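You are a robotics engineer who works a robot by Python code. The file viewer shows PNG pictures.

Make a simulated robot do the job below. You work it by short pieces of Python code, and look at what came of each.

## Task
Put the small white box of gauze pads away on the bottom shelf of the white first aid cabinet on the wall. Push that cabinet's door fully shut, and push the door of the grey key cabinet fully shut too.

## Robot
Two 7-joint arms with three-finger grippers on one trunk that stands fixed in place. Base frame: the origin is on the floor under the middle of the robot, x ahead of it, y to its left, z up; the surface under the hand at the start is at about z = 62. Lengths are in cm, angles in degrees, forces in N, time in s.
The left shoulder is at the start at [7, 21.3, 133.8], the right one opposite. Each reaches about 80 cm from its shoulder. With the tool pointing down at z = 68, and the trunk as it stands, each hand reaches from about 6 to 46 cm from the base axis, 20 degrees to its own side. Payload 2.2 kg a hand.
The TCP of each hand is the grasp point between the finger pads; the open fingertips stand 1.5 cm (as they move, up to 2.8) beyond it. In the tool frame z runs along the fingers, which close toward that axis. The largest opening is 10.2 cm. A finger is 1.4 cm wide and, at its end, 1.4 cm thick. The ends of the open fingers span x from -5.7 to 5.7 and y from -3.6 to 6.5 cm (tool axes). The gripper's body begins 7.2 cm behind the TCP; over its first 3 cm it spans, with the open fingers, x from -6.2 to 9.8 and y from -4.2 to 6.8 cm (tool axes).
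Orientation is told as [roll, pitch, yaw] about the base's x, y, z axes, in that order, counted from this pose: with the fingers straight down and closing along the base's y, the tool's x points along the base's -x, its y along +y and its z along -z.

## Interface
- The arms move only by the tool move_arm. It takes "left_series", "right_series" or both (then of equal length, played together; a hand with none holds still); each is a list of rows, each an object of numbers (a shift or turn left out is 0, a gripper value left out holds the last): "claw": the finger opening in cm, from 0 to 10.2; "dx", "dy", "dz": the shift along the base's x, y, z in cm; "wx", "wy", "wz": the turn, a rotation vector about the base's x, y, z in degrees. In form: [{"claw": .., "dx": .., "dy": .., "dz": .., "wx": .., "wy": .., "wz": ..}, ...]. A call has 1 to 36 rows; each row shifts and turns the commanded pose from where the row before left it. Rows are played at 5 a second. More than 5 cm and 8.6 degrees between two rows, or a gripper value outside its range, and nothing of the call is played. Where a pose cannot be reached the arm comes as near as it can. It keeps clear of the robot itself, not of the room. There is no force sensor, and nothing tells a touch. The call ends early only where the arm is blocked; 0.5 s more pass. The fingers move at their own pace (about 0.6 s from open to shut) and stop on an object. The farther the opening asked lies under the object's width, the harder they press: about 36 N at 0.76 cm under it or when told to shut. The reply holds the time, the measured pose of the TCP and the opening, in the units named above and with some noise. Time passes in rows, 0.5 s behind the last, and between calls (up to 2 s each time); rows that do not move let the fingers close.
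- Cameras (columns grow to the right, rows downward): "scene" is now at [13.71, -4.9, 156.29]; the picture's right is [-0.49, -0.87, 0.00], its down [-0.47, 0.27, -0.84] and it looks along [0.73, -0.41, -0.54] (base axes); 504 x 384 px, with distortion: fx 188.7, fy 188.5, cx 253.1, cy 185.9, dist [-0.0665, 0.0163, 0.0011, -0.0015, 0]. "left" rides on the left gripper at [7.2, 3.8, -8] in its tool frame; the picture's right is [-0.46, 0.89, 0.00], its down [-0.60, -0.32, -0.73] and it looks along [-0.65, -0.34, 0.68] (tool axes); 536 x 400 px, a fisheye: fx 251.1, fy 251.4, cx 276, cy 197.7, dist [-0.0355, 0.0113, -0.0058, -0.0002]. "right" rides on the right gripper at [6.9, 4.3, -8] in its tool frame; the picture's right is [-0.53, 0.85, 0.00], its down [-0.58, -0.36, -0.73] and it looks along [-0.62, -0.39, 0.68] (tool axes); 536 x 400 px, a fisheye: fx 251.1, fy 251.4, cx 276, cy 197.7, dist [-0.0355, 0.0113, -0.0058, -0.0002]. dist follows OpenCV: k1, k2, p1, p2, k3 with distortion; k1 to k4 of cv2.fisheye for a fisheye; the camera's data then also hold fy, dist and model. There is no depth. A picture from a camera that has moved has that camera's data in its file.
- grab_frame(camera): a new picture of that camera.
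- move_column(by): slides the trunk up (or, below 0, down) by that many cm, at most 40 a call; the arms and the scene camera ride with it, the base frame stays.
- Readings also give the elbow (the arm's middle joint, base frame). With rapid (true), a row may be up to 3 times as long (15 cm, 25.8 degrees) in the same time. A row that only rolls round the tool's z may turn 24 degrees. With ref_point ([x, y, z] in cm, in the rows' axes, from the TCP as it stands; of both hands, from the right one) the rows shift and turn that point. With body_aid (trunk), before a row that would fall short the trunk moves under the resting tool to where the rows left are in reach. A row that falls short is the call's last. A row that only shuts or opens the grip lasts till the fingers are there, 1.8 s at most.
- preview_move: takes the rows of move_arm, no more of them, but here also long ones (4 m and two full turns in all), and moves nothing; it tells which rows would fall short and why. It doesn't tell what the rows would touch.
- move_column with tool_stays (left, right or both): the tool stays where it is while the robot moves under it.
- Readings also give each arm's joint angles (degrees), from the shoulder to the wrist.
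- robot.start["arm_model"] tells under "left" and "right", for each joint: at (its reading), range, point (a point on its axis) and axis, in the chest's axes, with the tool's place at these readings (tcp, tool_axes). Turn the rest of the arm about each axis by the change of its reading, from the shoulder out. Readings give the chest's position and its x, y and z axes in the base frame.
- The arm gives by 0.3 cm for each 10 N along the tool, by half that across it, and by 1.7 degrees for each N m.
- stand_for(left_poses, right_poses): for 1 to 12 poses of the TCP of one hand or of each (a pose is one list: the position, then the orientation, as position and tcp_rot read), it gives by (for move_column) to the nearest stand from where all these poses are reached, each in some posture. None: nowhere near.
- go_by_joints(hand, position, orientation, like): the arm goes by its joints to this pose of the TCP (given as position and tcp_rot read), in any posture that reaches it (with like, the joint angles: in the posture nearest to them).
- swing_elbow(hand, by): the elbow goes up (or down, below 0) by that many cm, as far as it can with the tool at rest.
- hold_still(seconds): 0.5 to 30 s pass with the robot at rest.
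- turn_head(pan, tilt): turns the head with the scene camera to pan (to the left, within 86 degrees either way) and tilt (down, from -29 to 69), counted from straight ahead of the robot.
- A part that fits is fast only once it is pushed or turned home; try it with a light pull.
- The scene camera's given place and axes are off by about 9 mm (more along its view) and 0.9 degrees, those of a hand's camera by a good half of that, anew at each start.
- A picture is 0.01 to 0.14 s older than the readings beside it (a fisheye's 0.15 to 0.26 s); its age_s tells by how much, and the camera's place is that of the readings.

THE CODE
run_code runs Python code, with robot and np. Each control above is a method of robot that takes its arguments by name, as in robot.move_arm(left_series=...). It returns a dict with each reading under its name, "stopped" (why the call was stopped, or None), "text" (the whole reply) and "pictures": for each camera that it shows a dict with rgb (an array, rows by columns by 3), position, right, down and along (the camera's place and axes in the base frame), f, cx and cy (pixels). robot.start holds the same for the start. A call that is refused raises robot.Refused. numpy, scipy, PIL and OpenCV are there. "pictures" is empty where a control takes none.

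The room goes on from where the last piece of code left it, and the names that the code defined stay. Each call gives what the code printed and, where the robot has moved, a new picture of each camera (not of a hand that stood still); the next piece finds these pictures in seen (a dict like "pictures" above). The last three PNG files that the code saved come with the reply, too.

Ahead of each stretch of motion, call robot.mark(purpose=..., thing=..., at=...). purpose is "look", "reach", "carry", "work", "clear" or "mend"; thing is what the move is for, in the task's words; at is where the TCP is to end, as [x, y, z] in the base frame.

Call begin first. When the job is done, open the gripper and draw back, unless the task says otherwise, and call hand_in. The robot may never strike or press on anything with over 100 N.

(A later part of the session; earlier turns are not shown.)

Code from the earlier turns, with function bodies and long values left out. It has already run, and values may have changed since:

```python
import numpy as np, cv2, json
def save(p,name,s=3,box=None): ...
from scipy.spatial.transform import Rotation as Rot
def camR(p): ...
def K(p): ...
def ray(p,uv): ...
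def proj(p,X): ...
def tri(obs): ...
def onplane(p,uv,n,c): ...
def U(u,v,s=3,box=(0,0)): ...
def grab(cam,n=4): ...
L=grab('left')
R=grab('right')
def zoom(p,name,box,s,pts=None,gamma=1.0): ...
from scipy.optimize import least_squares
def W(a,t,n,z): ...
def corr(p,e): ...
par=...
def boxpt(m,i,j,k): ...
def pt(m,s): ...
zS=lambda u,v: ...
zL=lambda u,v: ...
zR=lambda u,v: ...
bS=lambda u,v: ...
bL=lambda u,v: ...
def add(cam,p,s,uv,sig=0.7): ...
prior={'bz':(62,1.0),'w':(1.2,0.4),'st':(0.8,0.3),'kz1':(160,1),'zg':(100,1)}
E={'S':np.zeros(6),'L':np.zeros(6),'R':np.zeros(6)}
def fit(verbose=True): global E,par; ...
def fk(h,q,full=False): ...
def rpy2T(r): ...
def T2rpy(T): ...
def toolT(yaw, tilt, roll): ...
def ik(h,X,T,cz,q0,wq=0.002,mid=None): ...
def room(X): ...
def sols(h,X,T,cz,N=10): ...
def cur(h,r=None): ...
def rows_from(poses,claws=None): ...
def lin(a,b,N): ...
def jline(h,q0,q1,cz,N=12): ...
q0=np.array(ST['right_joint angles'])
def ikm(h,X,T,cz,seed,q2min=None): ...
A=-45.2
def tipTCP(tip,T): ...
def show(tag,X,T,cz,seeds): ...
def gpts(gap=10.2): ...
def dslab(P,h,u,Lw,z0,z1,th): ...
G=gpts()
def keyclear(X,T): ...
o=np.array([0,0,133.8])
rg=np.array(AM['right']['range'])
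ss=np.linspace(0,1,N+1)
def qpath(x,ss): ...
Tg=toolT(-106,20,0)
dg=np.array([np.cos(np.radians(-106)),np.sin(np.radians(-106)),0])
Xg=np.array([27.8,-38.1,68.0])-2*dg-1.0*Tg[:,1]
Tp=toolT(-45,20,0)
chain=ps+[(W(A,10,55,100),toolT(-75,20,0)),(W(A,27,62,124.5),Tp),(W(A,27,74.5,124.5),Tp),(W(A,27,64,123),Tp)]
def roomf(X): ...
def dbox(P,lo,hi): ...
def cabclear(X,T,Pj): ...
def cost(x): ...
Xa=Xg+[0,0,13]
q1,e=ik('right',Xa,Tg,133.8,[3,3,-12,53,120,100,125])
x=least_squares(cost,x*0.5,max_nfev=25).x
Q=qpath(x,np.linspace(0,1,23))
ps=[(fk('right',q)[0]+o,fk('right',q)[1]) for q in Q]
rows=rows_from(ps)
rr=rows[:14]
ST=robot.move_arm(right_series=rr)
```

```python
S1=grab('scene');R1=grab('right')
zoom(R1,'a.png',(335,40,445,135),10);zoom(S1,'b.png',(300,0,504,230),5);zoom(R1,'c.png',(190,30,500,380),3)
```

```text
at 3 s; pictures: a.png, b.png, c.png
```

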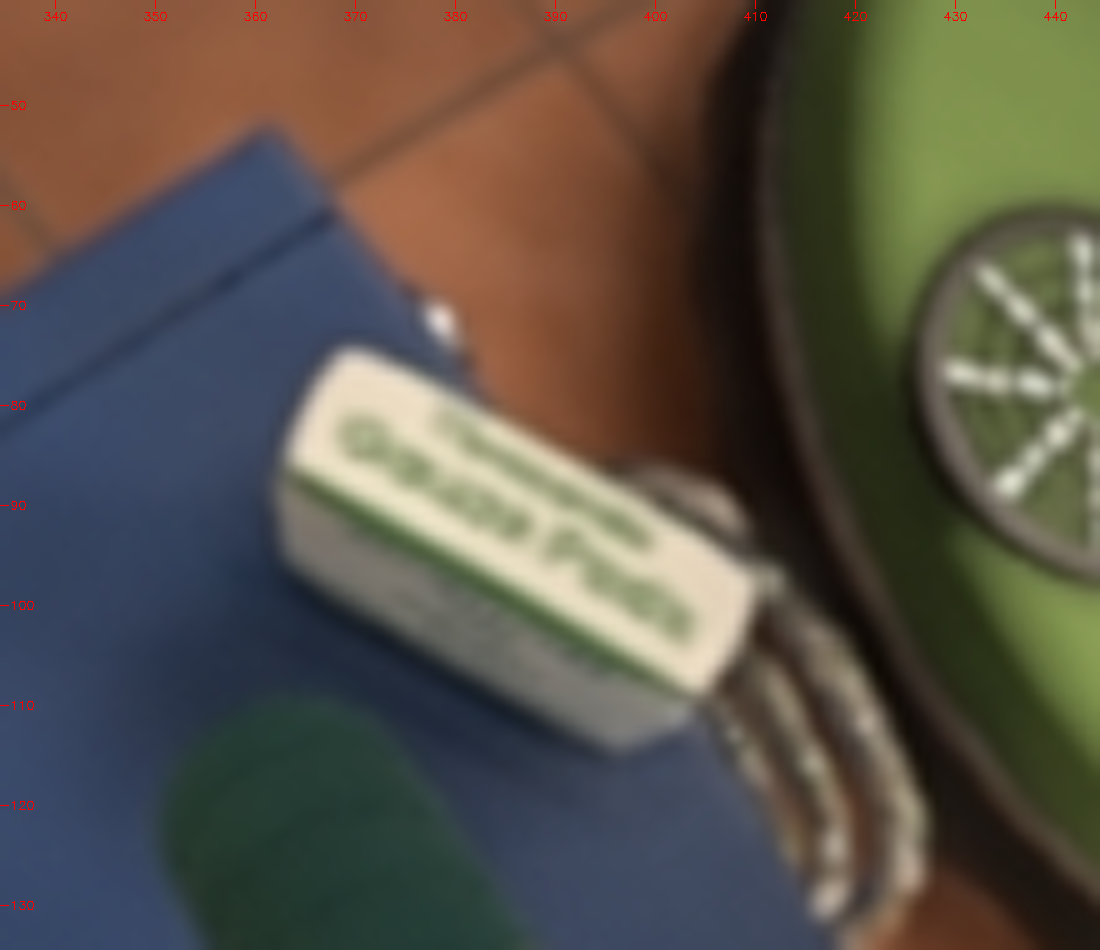

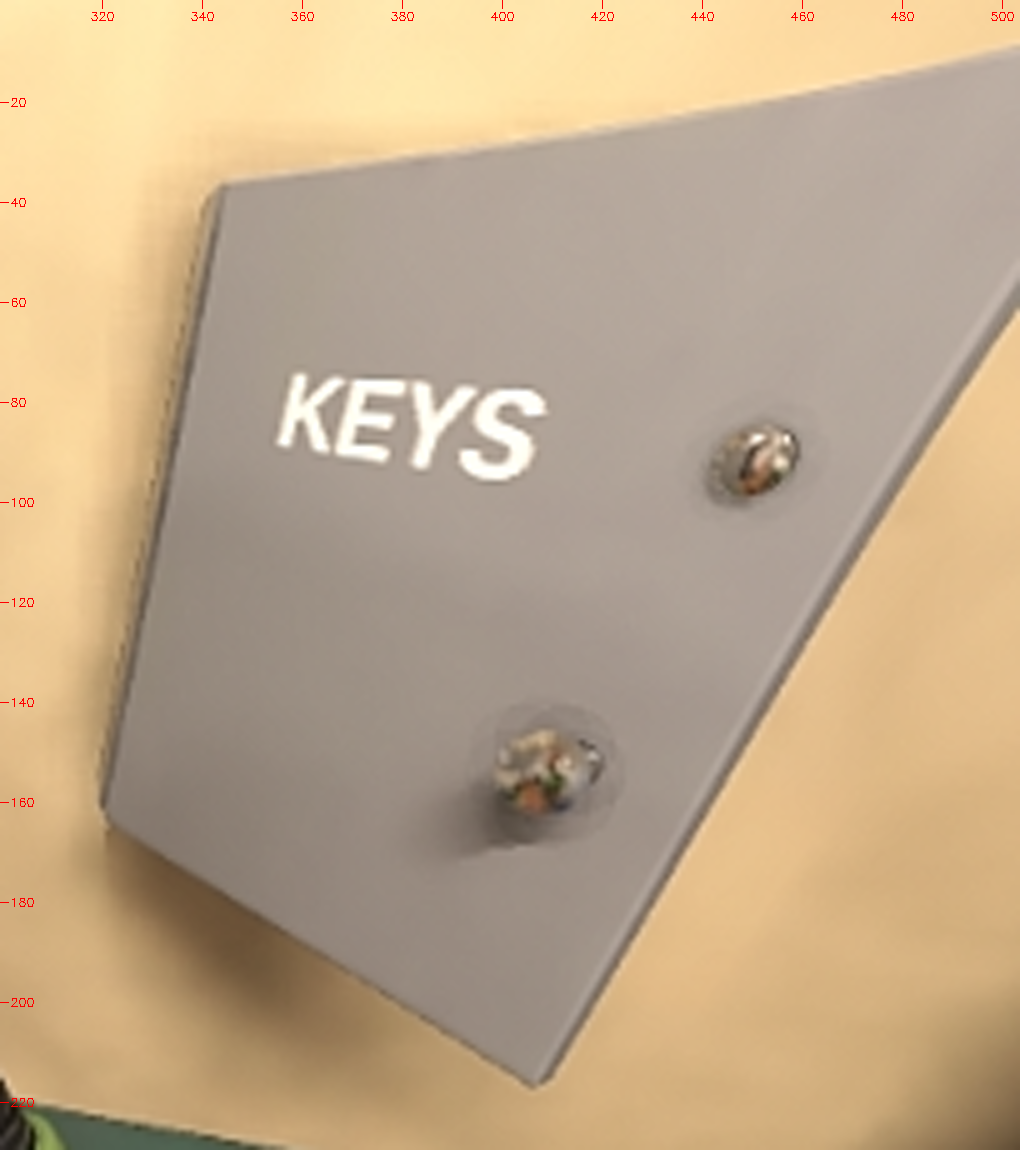

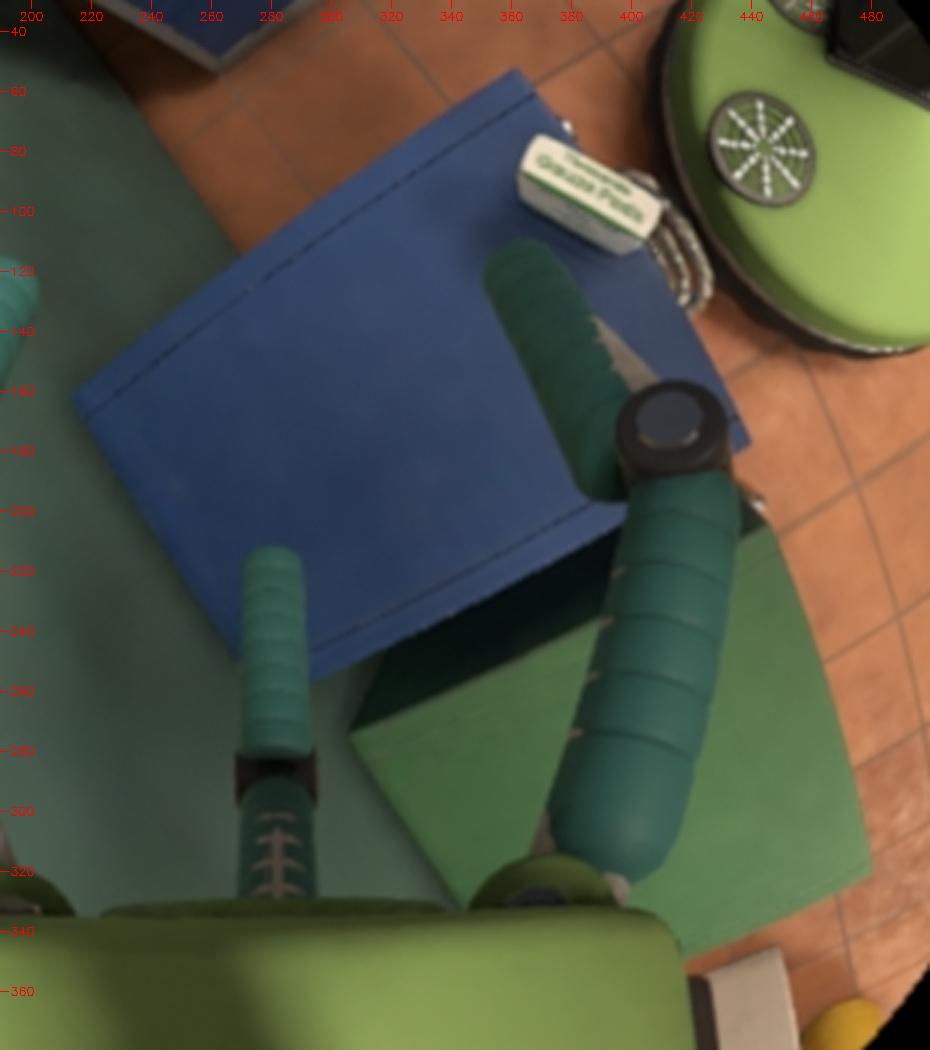

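```python
za=lambda u,v:U(u,v,10,(335,40));zb=lambda u,v:U(u,v,5,(300,0));zc=lambda u,v:U(u,v,3,(190,30))
for s,uv in [(('B',1,-1,1),za(345,340)),(('B',1,1,1),za(274,478)),(('B',-1,-1,1),za(766,580)),(('B',-1,1,1),za(692,714)),(('B',1,1,0),za(283,566)),(('B',-1,1,0),za(622,758)),
  (('bt0','bn0','bz'),za(268,121)),(('bt0','bn1','bz'),zc(72,401)),(('bt1','bn0','bz'),zc(751,445)),(('gt0','gn1','gz'),zc(349,736)),(('gt1','gn0','gz'),zc(874,873)),(('gt0','gn0','gz'),zc(768,522)),(('pt','pn',0),zc(779,947))]:
    add('R',R1,s,uv)
par.update(kK=0.2,kKz0=149,kKz1=153)
prior.pop('kz1')
for s,uv in [(('kt','kn','kz1'),zb(222,183)),(('kt','kn','kz0'),zb(108,820)),(('kft','kfn','kz0'),zb(537,1088)),
  (('kt+kK*(kft-kt)','kn+kK*(kfn-kn)','kKz1'),zb(291,373)),(('kt+kK*(kft-kt)','kn+kK*(kfn-kn)','kKz0'),zb(276,445))]: add('S',S1,s,uv)
add('R',R,('kt+kK*(kft-kt)','kn+kK*(kfn-kn)','kKz1'),U(713,957));add('R',R,('kt+kK*(kft-kt)','kn+kK*(kfn-kn)','kKz0'),U(720,868))
fit()
qa=np.array(ST['right_joint angles'])
def grasp_pose(dy=1.0,hz=6.8,back=2.0,tilt=20):
    T=toolT(par['ba'],tilt,0);d=np.array([np.cos(np.radians(par['ba'])),np.sin(np.radians(par['ba'])),0])
    return np.array([par['bx'],par['by'],par['bz']+hz])-back*d-dy*T[:,1],T
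Xg,Tg=grasp_pose();Xa=Xg+[0,0,13];print(Xg,Xa)
q1,e=ik('right',Xa,Tg,133.8,[3,3,-12,53,120,100,125]);print(q1.round(0),e)
for s in np.linspace(0,1,11):
    X,T,P=fk('right',qa+(q1-qa)*s,True);Pg=X+o+G@T.T
    print((X+o).round(0),room(X+o),round(keyclear(X+o,T),1),round(cabclear(X+o,T,P+o),1),(P[3]+o).round(0),'low',Pg[:,2].min().round(0),'nmax',roomf(Pg)[:,1].max().round(0))
```

```text
a=-44.9±0.3, nf=72.0±0.5, nb=82.9±0.6, nw=83.4±0.6, tR=17.3±0.4, tL=53.0±0.7, w=1.2±0.1, z0=115.0±0.5, zs0=116.5±0.5, zs1=131.1±0.4, zs2=146.0±0.4, zt=160.8±0.4, ns=72.7±0.5, st=1.0±0.1, bt0=-16.4±0.4, bt1=11.3±0.5, bn0=44.8±0.3, bn1=84.2±0.4, bz=62.0±0.5, gt0=19.6±0.5, gt1=61.1±0.7, gn0=44.9±0.3, gn1=84.1±0.5, gz=54.5±0.6, kt=-0.1±0.4, kn=75.9±0.6, kz0=125.3±0.4, kz1=160.5±0.4, kft=-19.0±0.4, kfn=53.3±0.4, dft=45.2±0.7, dfn=35.2±0.4, dz0=116.0±0.6, dz1=161.0±0.4, bx=28.7±0.3, by=-38.1±0.3, ba=-106.3±0.8, bl=7.1±0.1, bw=2.3±0.1, bh=10.0±0.3, zg=100.0±1.0, pt=134.1±1.0, pn=59.9±0.6, kK=0.2±0.0, kKz0=149.1±0.3, kKz1=152.5±0.3
{'S': array([ 0.31,  1.15,  2.21, -0.84, -0.54,  0.04]), 'L': array([ 0.53,  0.35,  0.45, -0.19,  0.03, -0.45]), 'R': array([-0.02,  0.85, -0.29,  0.07,  0.43,  0.15])}
R ('tR', 'nw', 'z0') [-0.  2.]
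R ('tL-w', 'nb', 'zs1') [-1.1 -1.1]
S ('tL-w', 'nb', 'zt-w') [-2.1 -0.3]
L ('bt0', 'bn1', 'bz') [-1.3 -0.4]
S ('bt1', 'bn0', 'bz') [ 0.6 -1.1]
L ('bt1', 'bn0', 'bz') [0.1 1.9]
S ('pt', 'nw', 0) [-1.   0.9]
S ('kt', 'kn', 'kz1') [1.5 0.1]
rms 0.7226124253421184
[ 30.25200615 -36.45793693  68.75440016] [ 30.25200615 -36.45793693  81.75440016]
[  5.   0. -10.  59. 122. 102. 124.] 0.00011925200438552915
[ 38. -44.  98.] [-4.1 58.  98.3] 14.2 8.7 [ 36. -15. 130.] low 94.0 nmax 65.0
[ 37. -49. 100.] [-8.2 60.6 99.7] 11.1 8.8 [ 36. -16. 127.] low 96.0 nmax 67.0
[ 37. -52. 101.] [-10.7  63.1 101.4] 9.2 9.0 [ 35. -17. 123.] low 98.0 nmax 69.0
[ 38. -54. 103.] [-11.7  65.2 102.8] 8.8 8.4 [ 34. -18. 120.] low 99.0 nmax 71.0
[ 39. -55. 103.] [-11.   66.7 103.3] 9.9 7.3 [ 32. -19. 117.] low 99.0 nmax 72.0
[ 41. -54. 103.] [ -9.2  67.4 102.7] 12.0 6.2 [ 30. -19. 114.] low 99.0 nmax 73.0
[ 43. -52. 100.] [ -6.7  66.8 100.5] 16.0 7.0 [ 27. -20. 111.] low 97.0 nmax 72.0
[ 43. -49.  97.] [-4.3 64.6 96.8] 20.4 11.0 [ 24. -20. 109.] low 93.0 nmax 70.0
[ 41. -45.  92.] [-2.7 60.5 92. ] 25.6 18.0 [ 21. -21. 107.] low 88.0 nmax 65.0
[ 37. -40.  87.] [-2.6 54.6 86.7] 31.3 26.7 [ 17. -21. 105.] low 82.0 nmax 58.0
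[ 30. -36.  82.] [-4.4 47.2 81.8] 36.6 36.6 [ 13. -21. 104.] low 76.0 nmax 52.0
at 3 s; pictures: none, as the robot has not moved
```

```python
robot.mark(purpose='reach',thing='small white box of gauze pads',at=[float(v) for v in Xa.round(1)])
q1,e=ik('right',Xa,Tg,133.8,[3,5,-18,58,128,104,125]);print(q1.round(0))
ST=robot.go_by_joints(hand='right',position=[float(v) for v in Xa],orientation=[float(v) for v in T2rpy(Tg)],like=[float(v) for v in q1]);print(ST['text'])
```

```text
[  6.   4. -17.  59. 128. 105. 127.]
clock: 7.8
left_position: [28.58, -3.17, 152.58]
left_tcp_rot: [-0.2, 0.0, 0.1]
left_finger_gap: 10.01
left_joint angles: [149.1, 3.7, -85.5, 66.8, -34.1, 115.0, -100.7]
left_elbow: [22.5, 20.76, 160.06]
right_position: [30.23, -36.56, 81.68]
right_tcp_rot: [0.4, 70.0, 74.0]
right_finger_gap: 8.29
right_joint angles: [5.4, 1.2, -11.6, 58.4, 123.1, 103.0, 124.9]
right_elbow: [12.44, -21.2, 104.08]
trunk travel left (down, up): [-87.5, 6.5]
chest position: [0.02, -0.07, 133.76]
chest axes: [[1.0, 0.0, 0.0], [0.0, 1.0, 0.0], [0.0, 0.0, 1.0]]
head pan, tilt: [-29.4, 32.8]
at 8 s; pictures: scene, right
```

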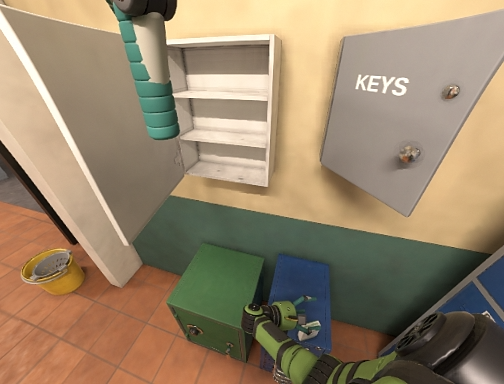

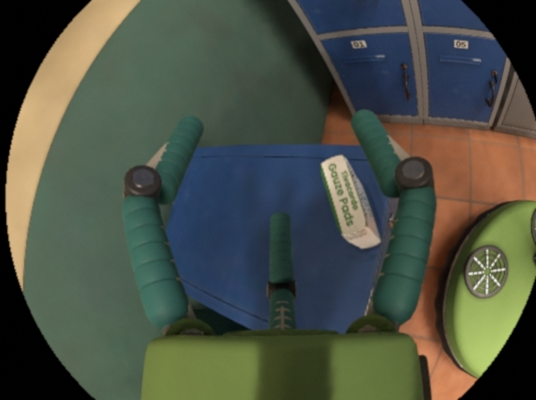

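```python
R2=grab('right');S2=grab('scene')
def boxedges():
    E_=[]
    for a,b in [((1,1),(1,-1)),((1,-1),(-1,-1)),((-1,-1),(-1,1)),((-1,1),(1,1))]:
        for k in (0,1): E_.append([boxpt(par,*a,k),boxpt(par,*b,k)])
        E_.append([boxpt(par,*a,0),boxpt(par,*a,1)])
    return E_
zoom(R2,'a.png',(300,135,410,265),9);zoom(corr(R2,E['R']),'b.png',(300,135,410,265),9,boxedges());zoom(S2,'c.png',(235,270,345,384),9)
```

```text
at 8 s; pictures: a.png, b.png, c.png
```

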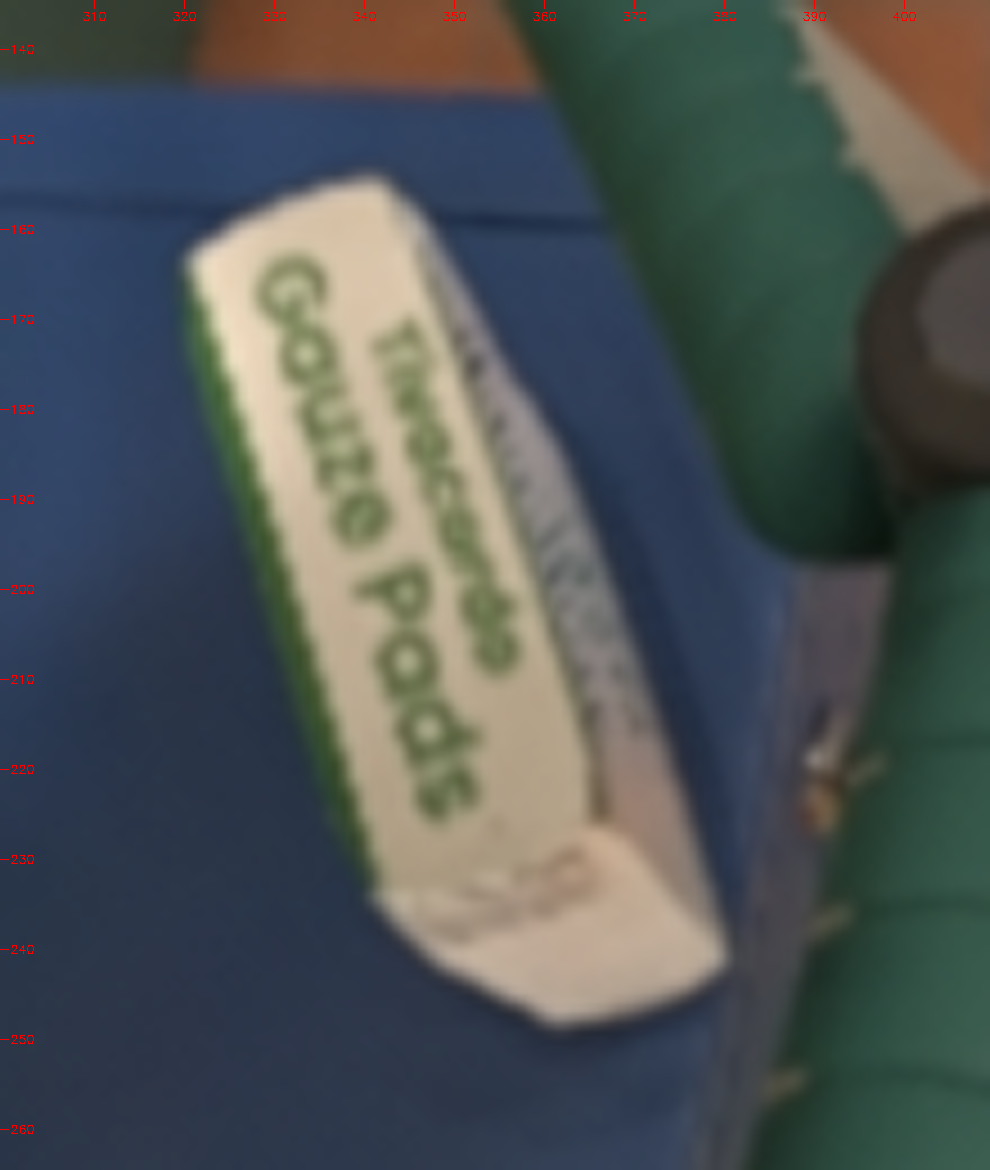

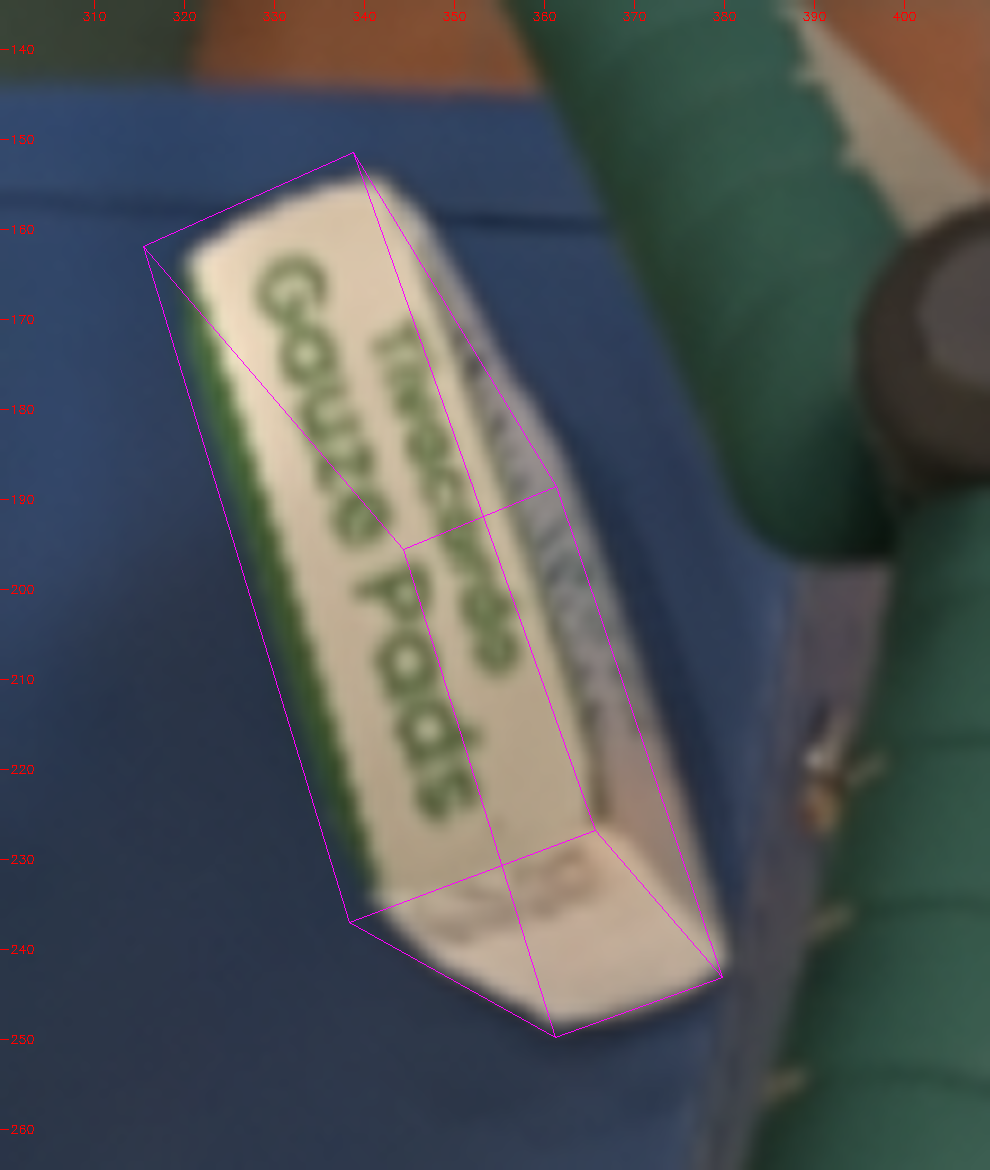

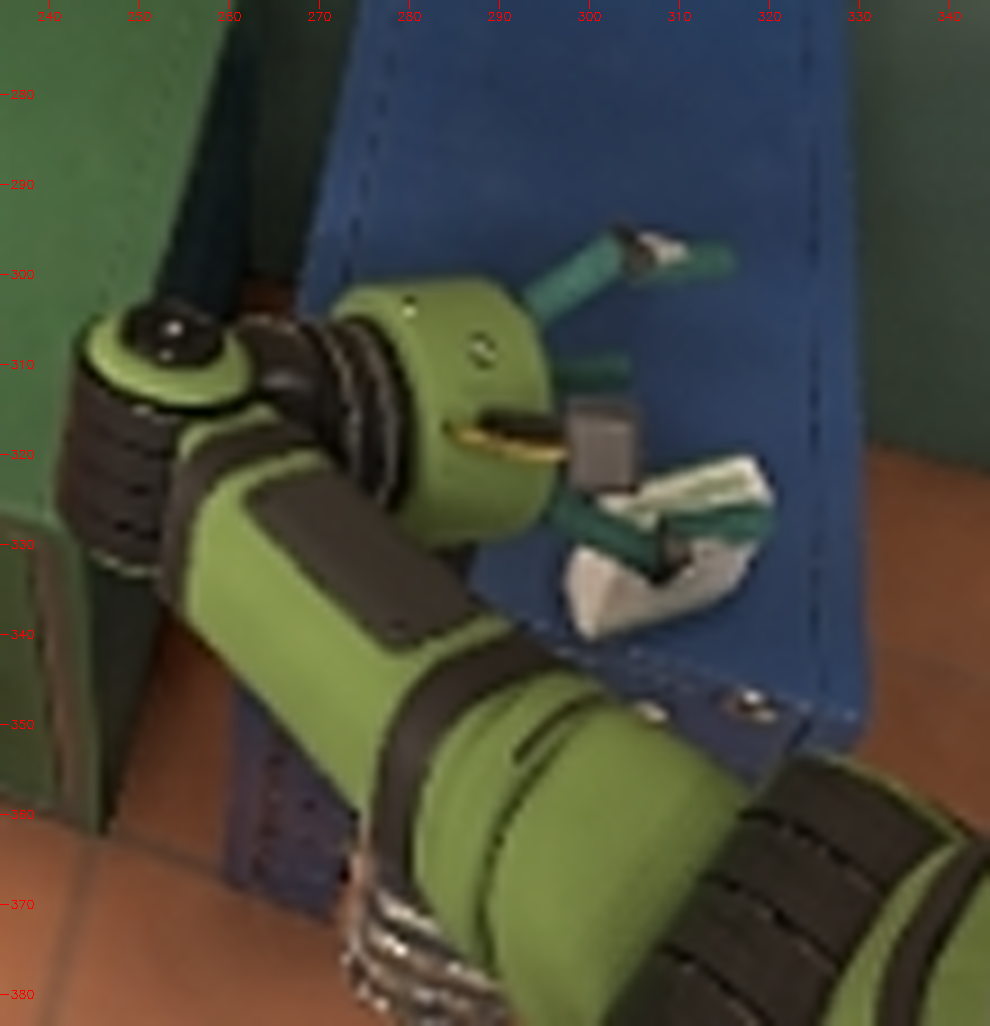

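```python
za=lambda u,v:U(u,v,9,(300,135))
for s,uv in [(('B',1,-1,1),za(385,168)),(('B',1,1,1),za(178,256)),(('B',-1,-1,1),za(610,826)),(('B',-1,1,1),za(368,896)),(('B',-1,-1,0),za(734,965)),(('B',-1,1,0),za(556,1034)),(('B',1,-1,0),za(560,450))]:
    add('R',R2,s,uv)
fit()
X,T=cur('right')
def fingers(X,T,gap,zt=None):
    out=[];r=gap/2+.7;zt=zt or 1.5
    for az in (90,210,330):
        c=np.array([r*np.cos(np.radians(az)),r*np.sin(np.radians(az)),0])
        out.append([X+T@(c+[0,0,z]) for z in np.linspace(-3,zt,6)]);out.append([X+T@(c+[0,0,zt-.7])])
    return out
X0,T0=cur('right',robot.start)
zoom(R,'a.png',(80,80,480,340),3,fingers(X0,T0,9.96,1.56));zoom(corr(R,E['R']),'b.png',(80,80,480,340),3,fingers(X0,T0,9.96,1.56))
zoom(corr(S2,E['S']),'c.png',(235,270,345,384),9,fingers(X,T,8.29,2.1)+boxedges())
print(grasp_pose()[0],X)
```

```text
a=-44.9±0.2, nf=72.0±0.5, nb=82.9±0.6, nw=83.4±0.6, tR=17.2±0.3, tL=52.9±0.6, w=1.2±0.1, z0=115.0±0.4, zs0=116.4±0.4, zs1=131.1±0.3, zs2=146.0±0.3, zt=160.8±0.4, ns=72.7±0.5, st=1.0±0.1, bt0=-16.5±0.3, bt1=11.1±0.4, bn0=44.9±0.3, bn1=84.2±0.4, bz=62.1±0.4, gt0=19.5±0.4, gt1=61.0±0.6, gn0=45.0±0.3, gn1=84.1±0.5, gz=54.5±0.5, kt=-0.2±0.3, kn=76.0±0.6, kz0=125.2±0.4, kz1=160.5±0.3, kft=-19.2±0.3, kfn=53.4±0.4, dft=45.1±0.6, dfn=35.2±0.4, dz0=115.9±0.6, dz1=161.0±0.4, bx=28.7±0.2, by=-38.2±0.2, ba=-106.8±0.4, bl=7.1±0.1, bw=2.4±0.1, bh=9.5±0.2, zg=100.0±1.0, pt=134.0±0.9, pn=59.9±0.6, kK=0.2±0.0, kKz0=149.1±0.3, kKz1=152.4±0.3
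{'S': array([ 0.39,  1.28,  2.16, -0.78, -0.52,  0.03]), 'L': array([ 0.48,  0.27,  0.44, -0.22, -0.01, -0.44]), 'R': array([-0.17,  0.82, -0.29,  0.06,  0.45,  0.13])}
R ('tR', 'nw', 'z0') [-0.  2.]
R ('tL-w', 'nb', 'zs1') [-1.  -1.1]
S ('tL-w', 'nb', 'zt-w') [-2.  -0.2]
L ('bt0', 'bn1', 'bz') [-1.3 -0.3]
S ('bt1', 'bn0', 'bz') [ 0.7 -1.3]
L ('bt1', 'bn0', 'bz') [0. 2.]
S ('pt', 'nw', 0) [-1.1  0.9]
S ('B', 1, -1, 1) [0.2 1.3]
S ('kt', 'kn', 'kz1') [1.5 0.1]
R ('B', -1, 1, 1) [0.2 2.1]
R ('B', 1, -1, 0) [0.6 2.8]
rms 0.8178736944240739
[ 30.19917807 -36.61055743  68.85548766] [ 30.23 -36.56  81.68]
at 8 s; pictures: a.png, b.png, c.png
```

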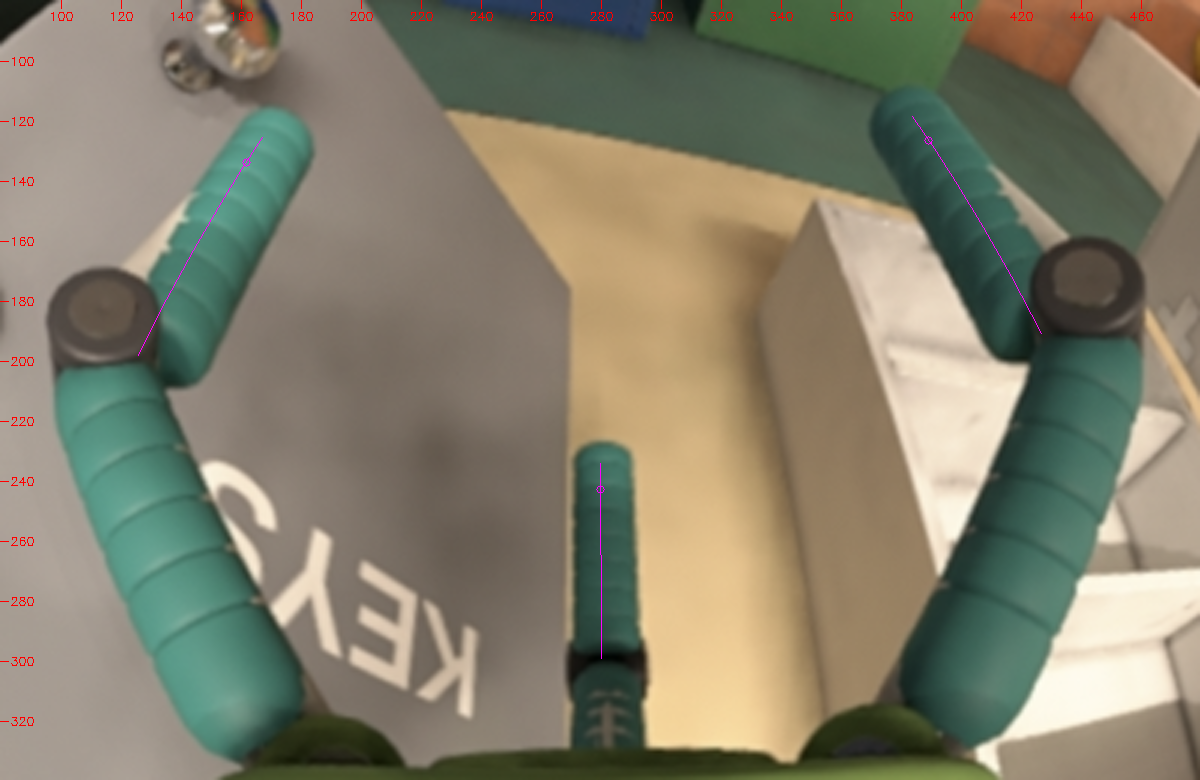

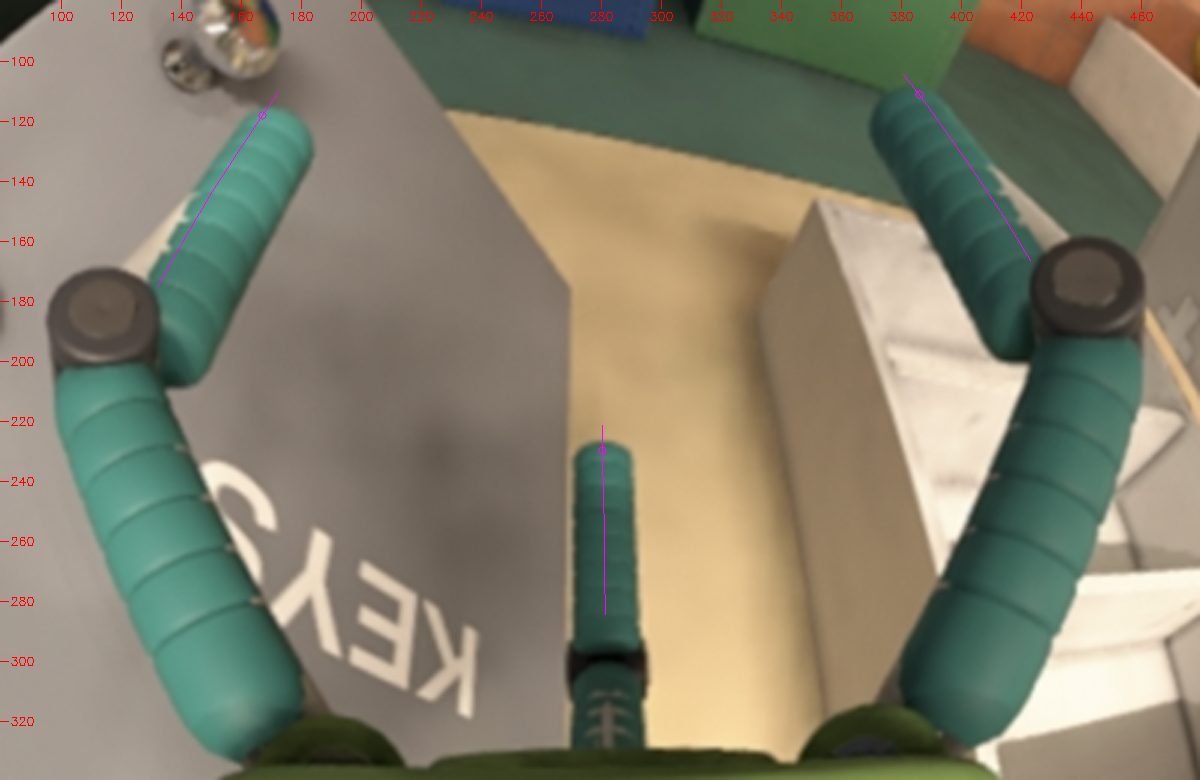

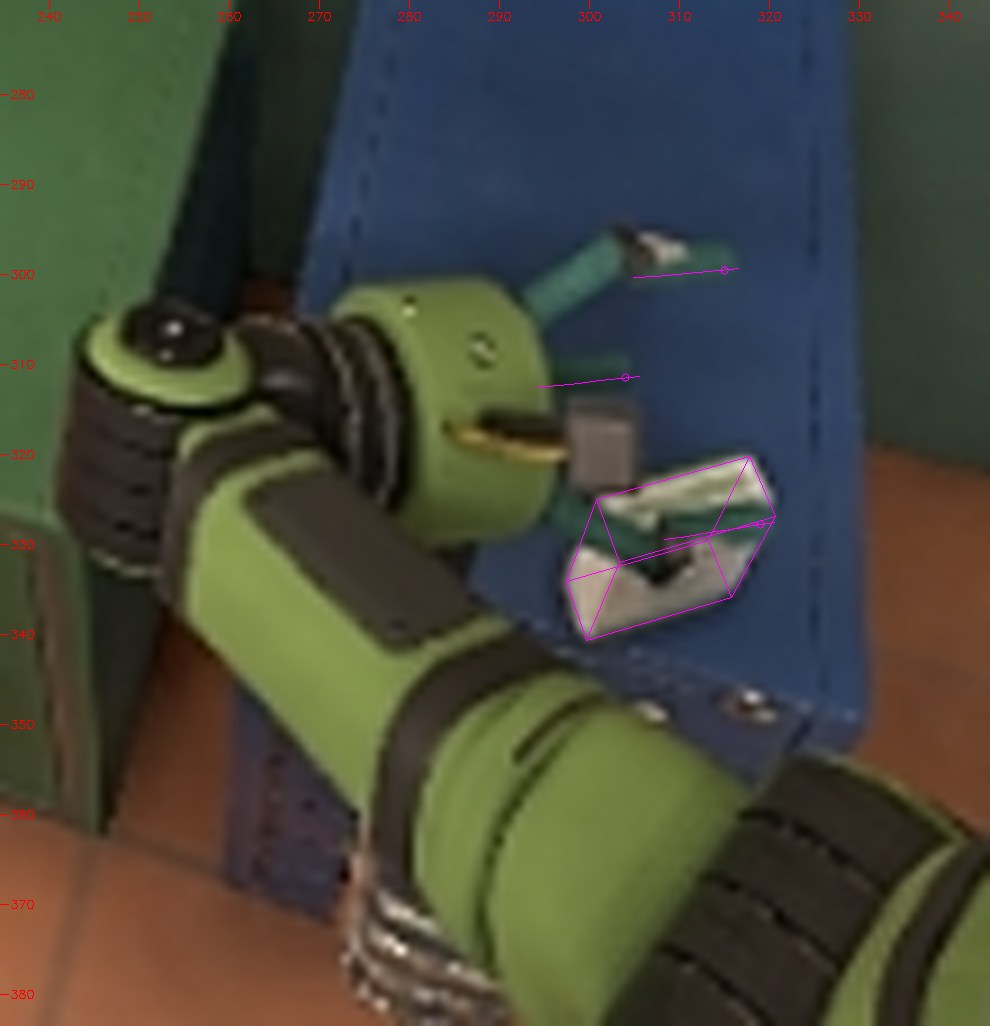

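```python
_pt=pt
def pt(m,s):
    if s[0]=='X': return np.array(s[1:])
    if s[0]=='B': return boxpt(m,*s[1:])
    return W(m['a'],*[eval(x,{},m) if isinstance(x,str) else x for x in s])
def tipc(X,T,gap,az,z):
    r=gap/2+.7;return ('X',*[float(v) for v in X+T@np.array([r*np.cos(np.radians(az)),r*np.sin(np.radians(az)),z])])
for az,uv in [(330,(273,148)),(90,(912,128)),(210,(602,468))]: add('R',R,tipc(X0,T0,9.96,az,1.05),U(*uv,3,(80,80)),2.0)
XL,TL=cur('left',robot.start)
for az,uv in [(330,(473,370)),(90,(1157,400)),(210,(800,735))]: add('L',L,tipc(XL,TL,10.01,az,1.05),U(*uv),2.0)
for az,uv in [(330,(722,259)),(90,(760,520)),(210,(618,368))]: add('S',S2,tipc(X,T,8.29,az,1.5),U(*uv,9,(235,270)),0.6)
fit()
Xg,Tg=grasp_pose(hz=6.2);print(Xg,X)
C=np.array([boxpt(par,i,j,k) for i in (-1,1) for j in (-1,1) for k in (0,1)])
print(((C-(X+[0,0,Xg[2]-X[2]]))@T).round(2))
```

```text
a=-44.9±0.2, nf=71.4±0.3, nb=82.1±0.4, nw=83.0±0.5, tR=16.8±0.3, tL=52.1±0.4, w=1.2±0.1, z0=115.3±0.3, zs0=116.7±0.3, zs1=131.2±0.2, zs2=146.0±0.2, zt=160.7±0.2, ns=72.0±0.3, st=1.0±0.1, bt0=-16.7±0.3, bt1=10.7±0.3, bn0=44.6±0.2, bn1=83.7±0.3, bz=62.6±0.3, gt0=19.0±0.3, gt1=60.1±0.5, gn0=44.8±0.2, gn1=83.7±0.4, gz=55.0±0.4, kt=-0.4±0.2, kn=75.2±0.3, kz0=125.5±0.2, kz1=160.4±0.2, kft=-19.2±0.2, kfn=52.8±0.2, dft=44.5±0.4, dfn=34.9±0.2, dz0=116.0±0.4, dz1=160.7±0.2, bx=28.3±0.1, by=-38.3±0.1, ba=-106.7±0.4, bl=7.0±0.1, bw=2.3±0.1, bh=9.5±0.3, zg=100.0±1.0, pt=133.5±0.7, pn=59.9±0.5, kK=0.2±0.0, kKz0=149.1±0.2, kKz1=152.4±0.1
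{'S': array([ 0.56,  1.52,  2.04, -0.72, -0.48, -0.09]), 'L': array([ 0.34,  0.07,  0.48, -0.2 , -0.15, -0.54]), 'R': array([-0.11,  0.31, -0.62, -0.1 ,  0.34,  0.09])}
R ('tR', 'nw', 'z0') [-0.2  2.8]
R ('tL-w', 'nb', 'zs1') [-1.  -1.3]
S ('tL-w', 'nb', 'zt-w') [-1.7 -0.3]
S ('bt1', 'bn0', 'bz') [ 0.8 -1.3]
L ('bt1', 'bn0', 'bz') [-0.  2.]
S ('pt', 'nw', 0) [-1.7  1.3]
S ('kt', 'kn', 'kz1') [1.7 0.1]
R ('B', -1, 1, 1) [0.3 2.1]
R ('B', 1, -1, 0) [0.9 3. ]
rms 0.8578499997789127
[ 29.820855   -36.69088972  68.80808794] [ 30.23 -36.56  81.68]
[[-6.27  2.5   0.92]
 [ 2.66  2.52 -2.33]
 [-6.26  0.17  0.93]
 [ 2.67  0.19 -2.32]
 [-3.87  2.54  7.51]
 [ 5.06  2.56  4.26]
 [-3.86  0.21  7.52]
 [ 5.06  0.23  4.27]]
at 8 s; pictures: none, as the robot has not moved
```

```python
robot.mark(purpose='reach',thing='small white box of gauze pads',at=[30.2,-36.6,68.8])
ST=robot.move_column(by=-12.9);print(ST['text'])
R3=grab('right');S3=grab('scene');L3=grab('left')
zoom(corr(R3,E['R']),'a.png',(100,0,460,360),3,boxedges())
X,T=cur('right')
zoom(corr(S3,E['S']),'b.png',(250,280,360,384),9,fingers(X,T,8.29,2.1)+boxedges())
save(L3,'c.png',3)
```

```text
clock: 10.0
left_position: [28.35, -3.04, 139.61]
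left_tcp_rot: [-0.2, 0.0, 0.1]
left_finger_gap: 10.01
left_joint angles: [149.0, 3.7, -85.2, 66.8, -34.2, 115.1, -100.6]
left_elbow: [22.54, 20.31, 146.88]
right_position: [30.15, -36.4, 68.97]
right_tcp_rot: [0.2, 70.0, 73.8]
right_finger_gap: 8.29
right_joint angles: [5.4, 1.4, -12.0, 58.6, 123.4, 103.3, 124.8]
right_elbow: [12.41, -21.6, 91.08]
trunk travel left (down, up): [-74.6, 19.4]
chest position: [0.01, 0.12, 120.89]
chest axes: [[1.0, 0.0, 0.0003], [0.0, 1.0, -0.0001], [-0.0003, 0.0001, 1.0]]
head pan, tilt: [-29.4, 32.8]
at 10 s; pictures: scene, right, left, a.png, b.png, c.png
```

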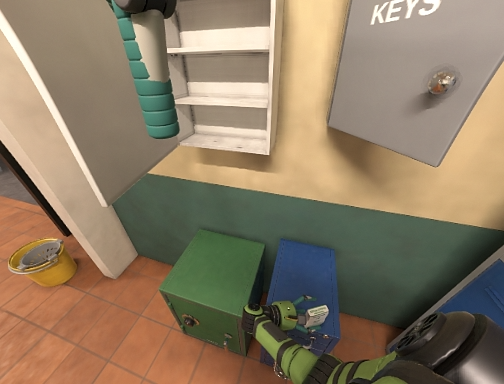

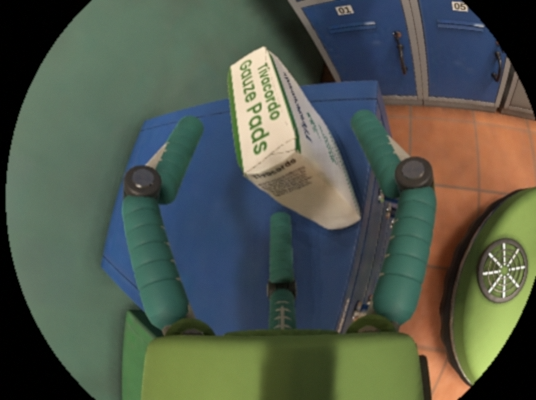

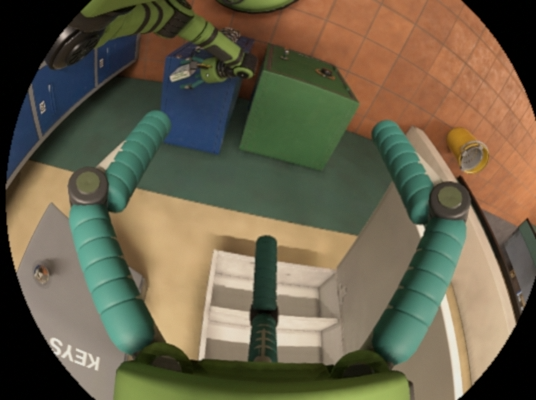

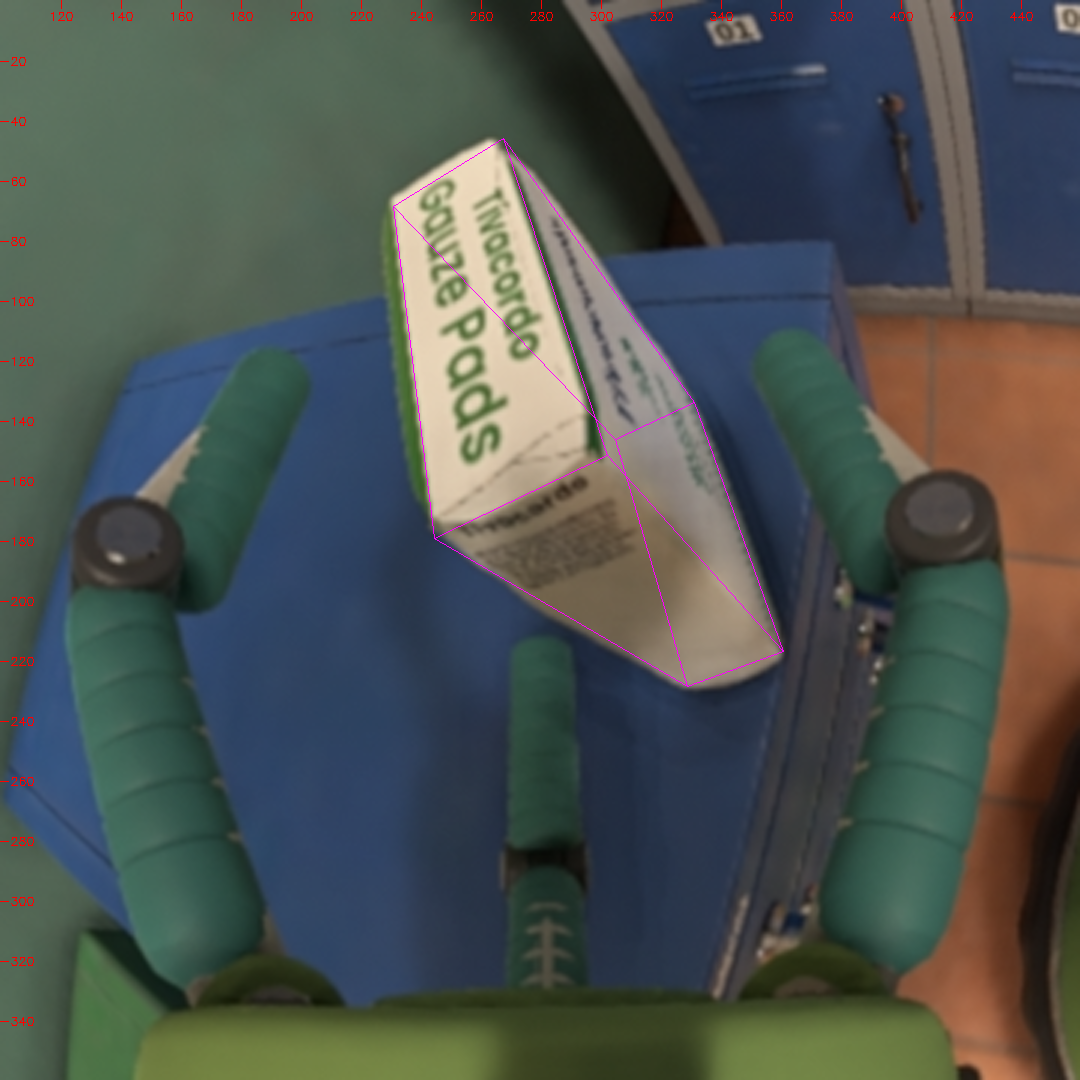

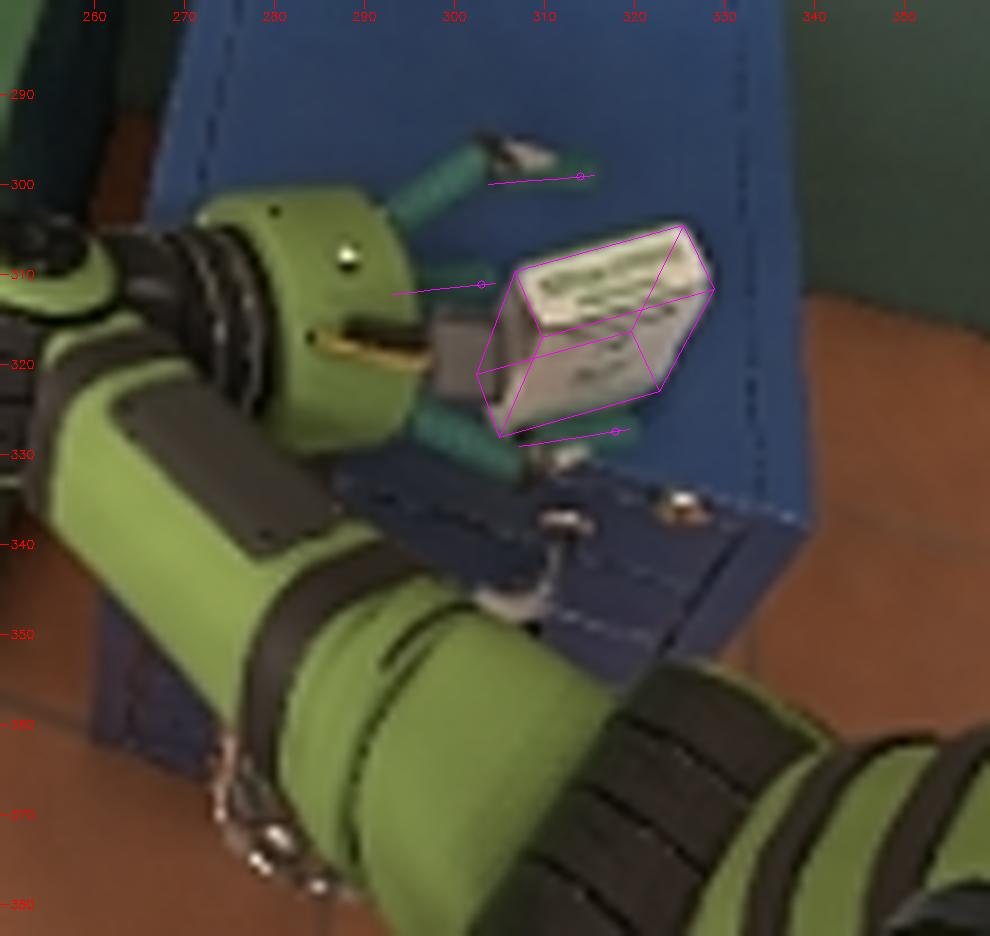

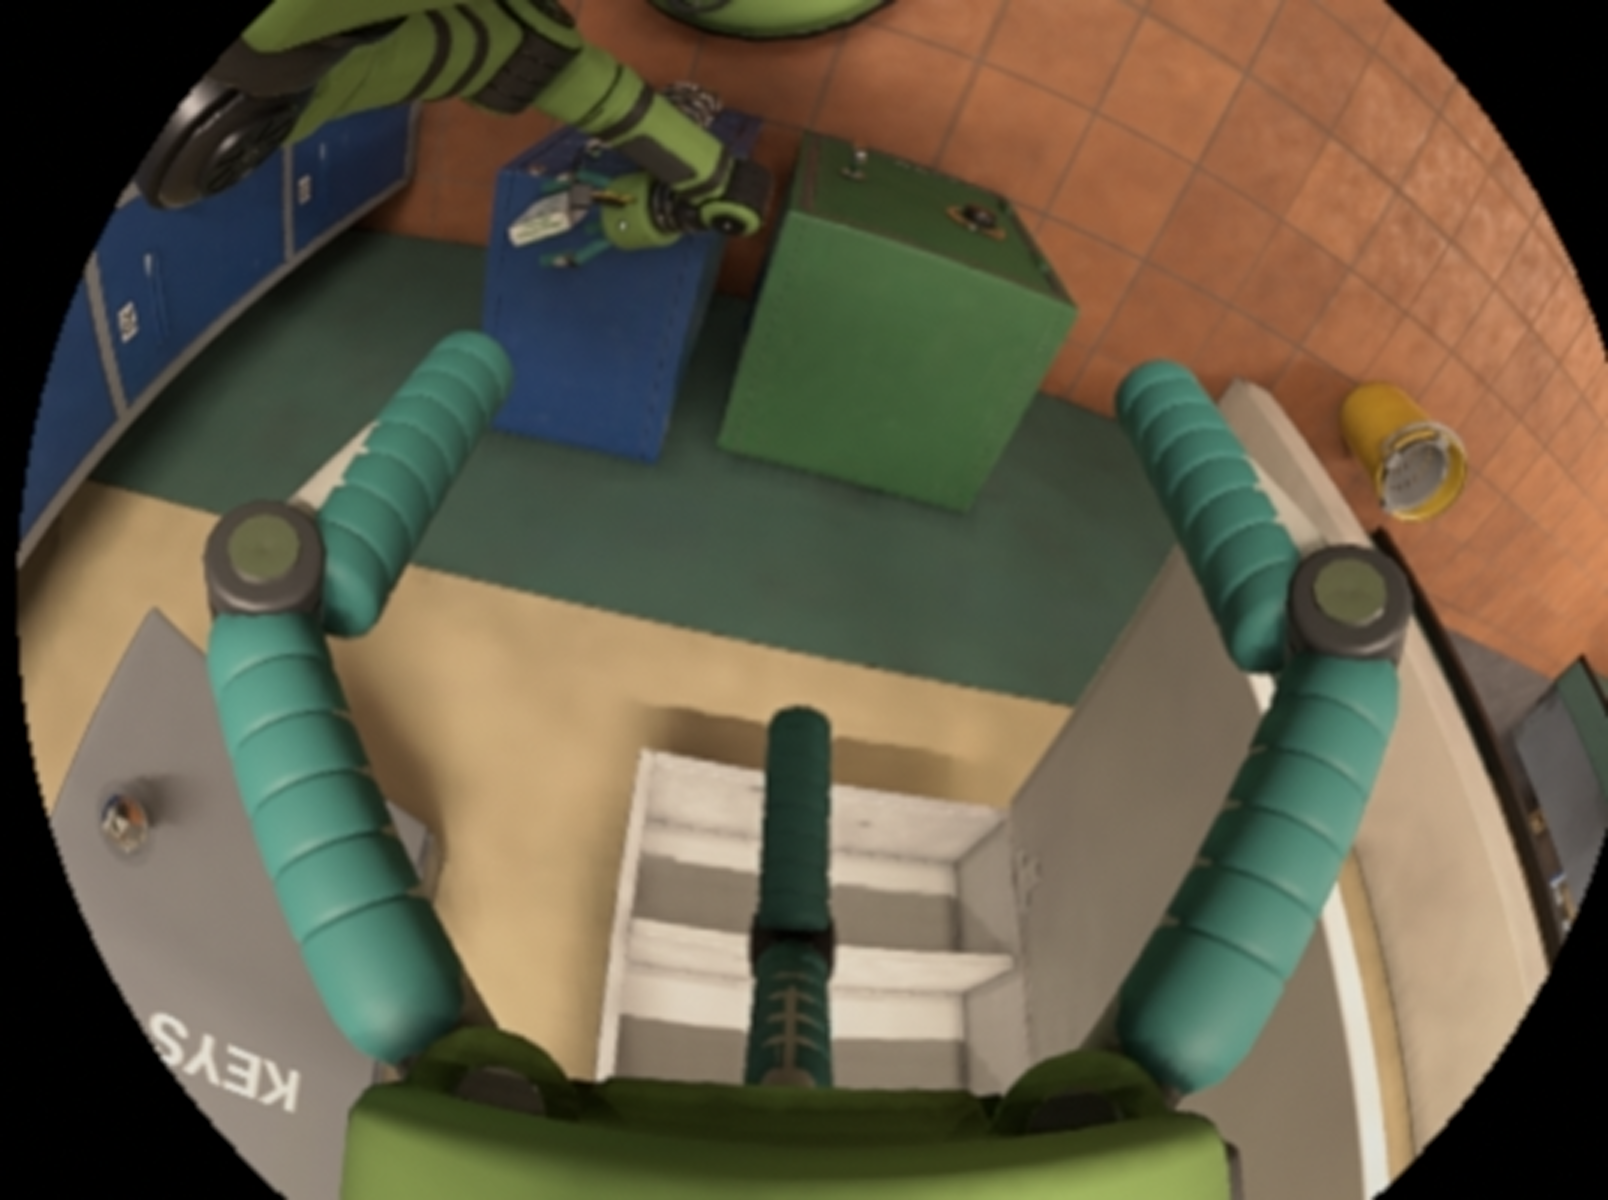

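```python
X,T=cur('right')
bc=np.array([par['bx'],par['by'],X[2]]);off=(bc-X)@T;print(off)
d=T[:,1]*(off[1]-0.68)+np.array([T[0,2],T[1,2],0])*0.35+[0,0,-0.3];print(d)
rr=[dict(dx=float(d[0]/2),dy=float(d[1]/2),dz=float(d[2]/2),claw=6.8),dict(dx=float(d[0]/2),dy=float(d[1]/2),dz=float(d[2]/2),claw=5.4),dict(claw=4.3),dict(claw=3.2)]
print(robot.preview_move(right_series=rr)['text'])
robot.mark(purpose='reach',thing='small white box of gauze pads',at=[float(v) for v in (X+d).round(1)])
ST=robot.move_arm(right_series=rr);print(ST['text'])
R4=grab('right');S4=grab('scene')
zoom(corr(R4,E['R']),'a.png',(100,0,460,360),3,boxedges())
```

```text
[0.80793893 1.24479432 2.22415266]
[-0.63477897 -0.15613986 -0.29932571]
every row is in reach
clock: 11.8
left_position: [28.66, -3.04, 139.55]
left_tcp_rot: [-0.2, 0.0, 0.1]
left_finger_gap: 10.01
left_joint angles: [149.0, 3.7, -85.3, 66.9, -34.2, 115.1, -100.5]
left_elbow: [22.54, 20.31, 146.88]
right_position: [29.71, -36.61, 68.61]
right_tcp_rot: [0.3, 69.9, 73.8]
right_finger_gap: 3.46
right_joint angles: [4.6, 1.4, -11.7, 58.6, 123.3, 102.8, 125.4]
right_elbow: [12.31, -21.58, 91.14]
right joints allow a turn about the tool's z of: [50.0, -310.0]
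trunk travel left (down, up): [-74.6, 19.4]
chest position: [0.05, 0.11, 120.88]
chest axes: [[1.0, 0.0, 0.0], [0.0, 1.0, 0.0], [0.0, 0.0, 1.0]]
head pan, tilt: [-29.4, 32.8]
at 12 s; pictures: scene, right, a.png
```

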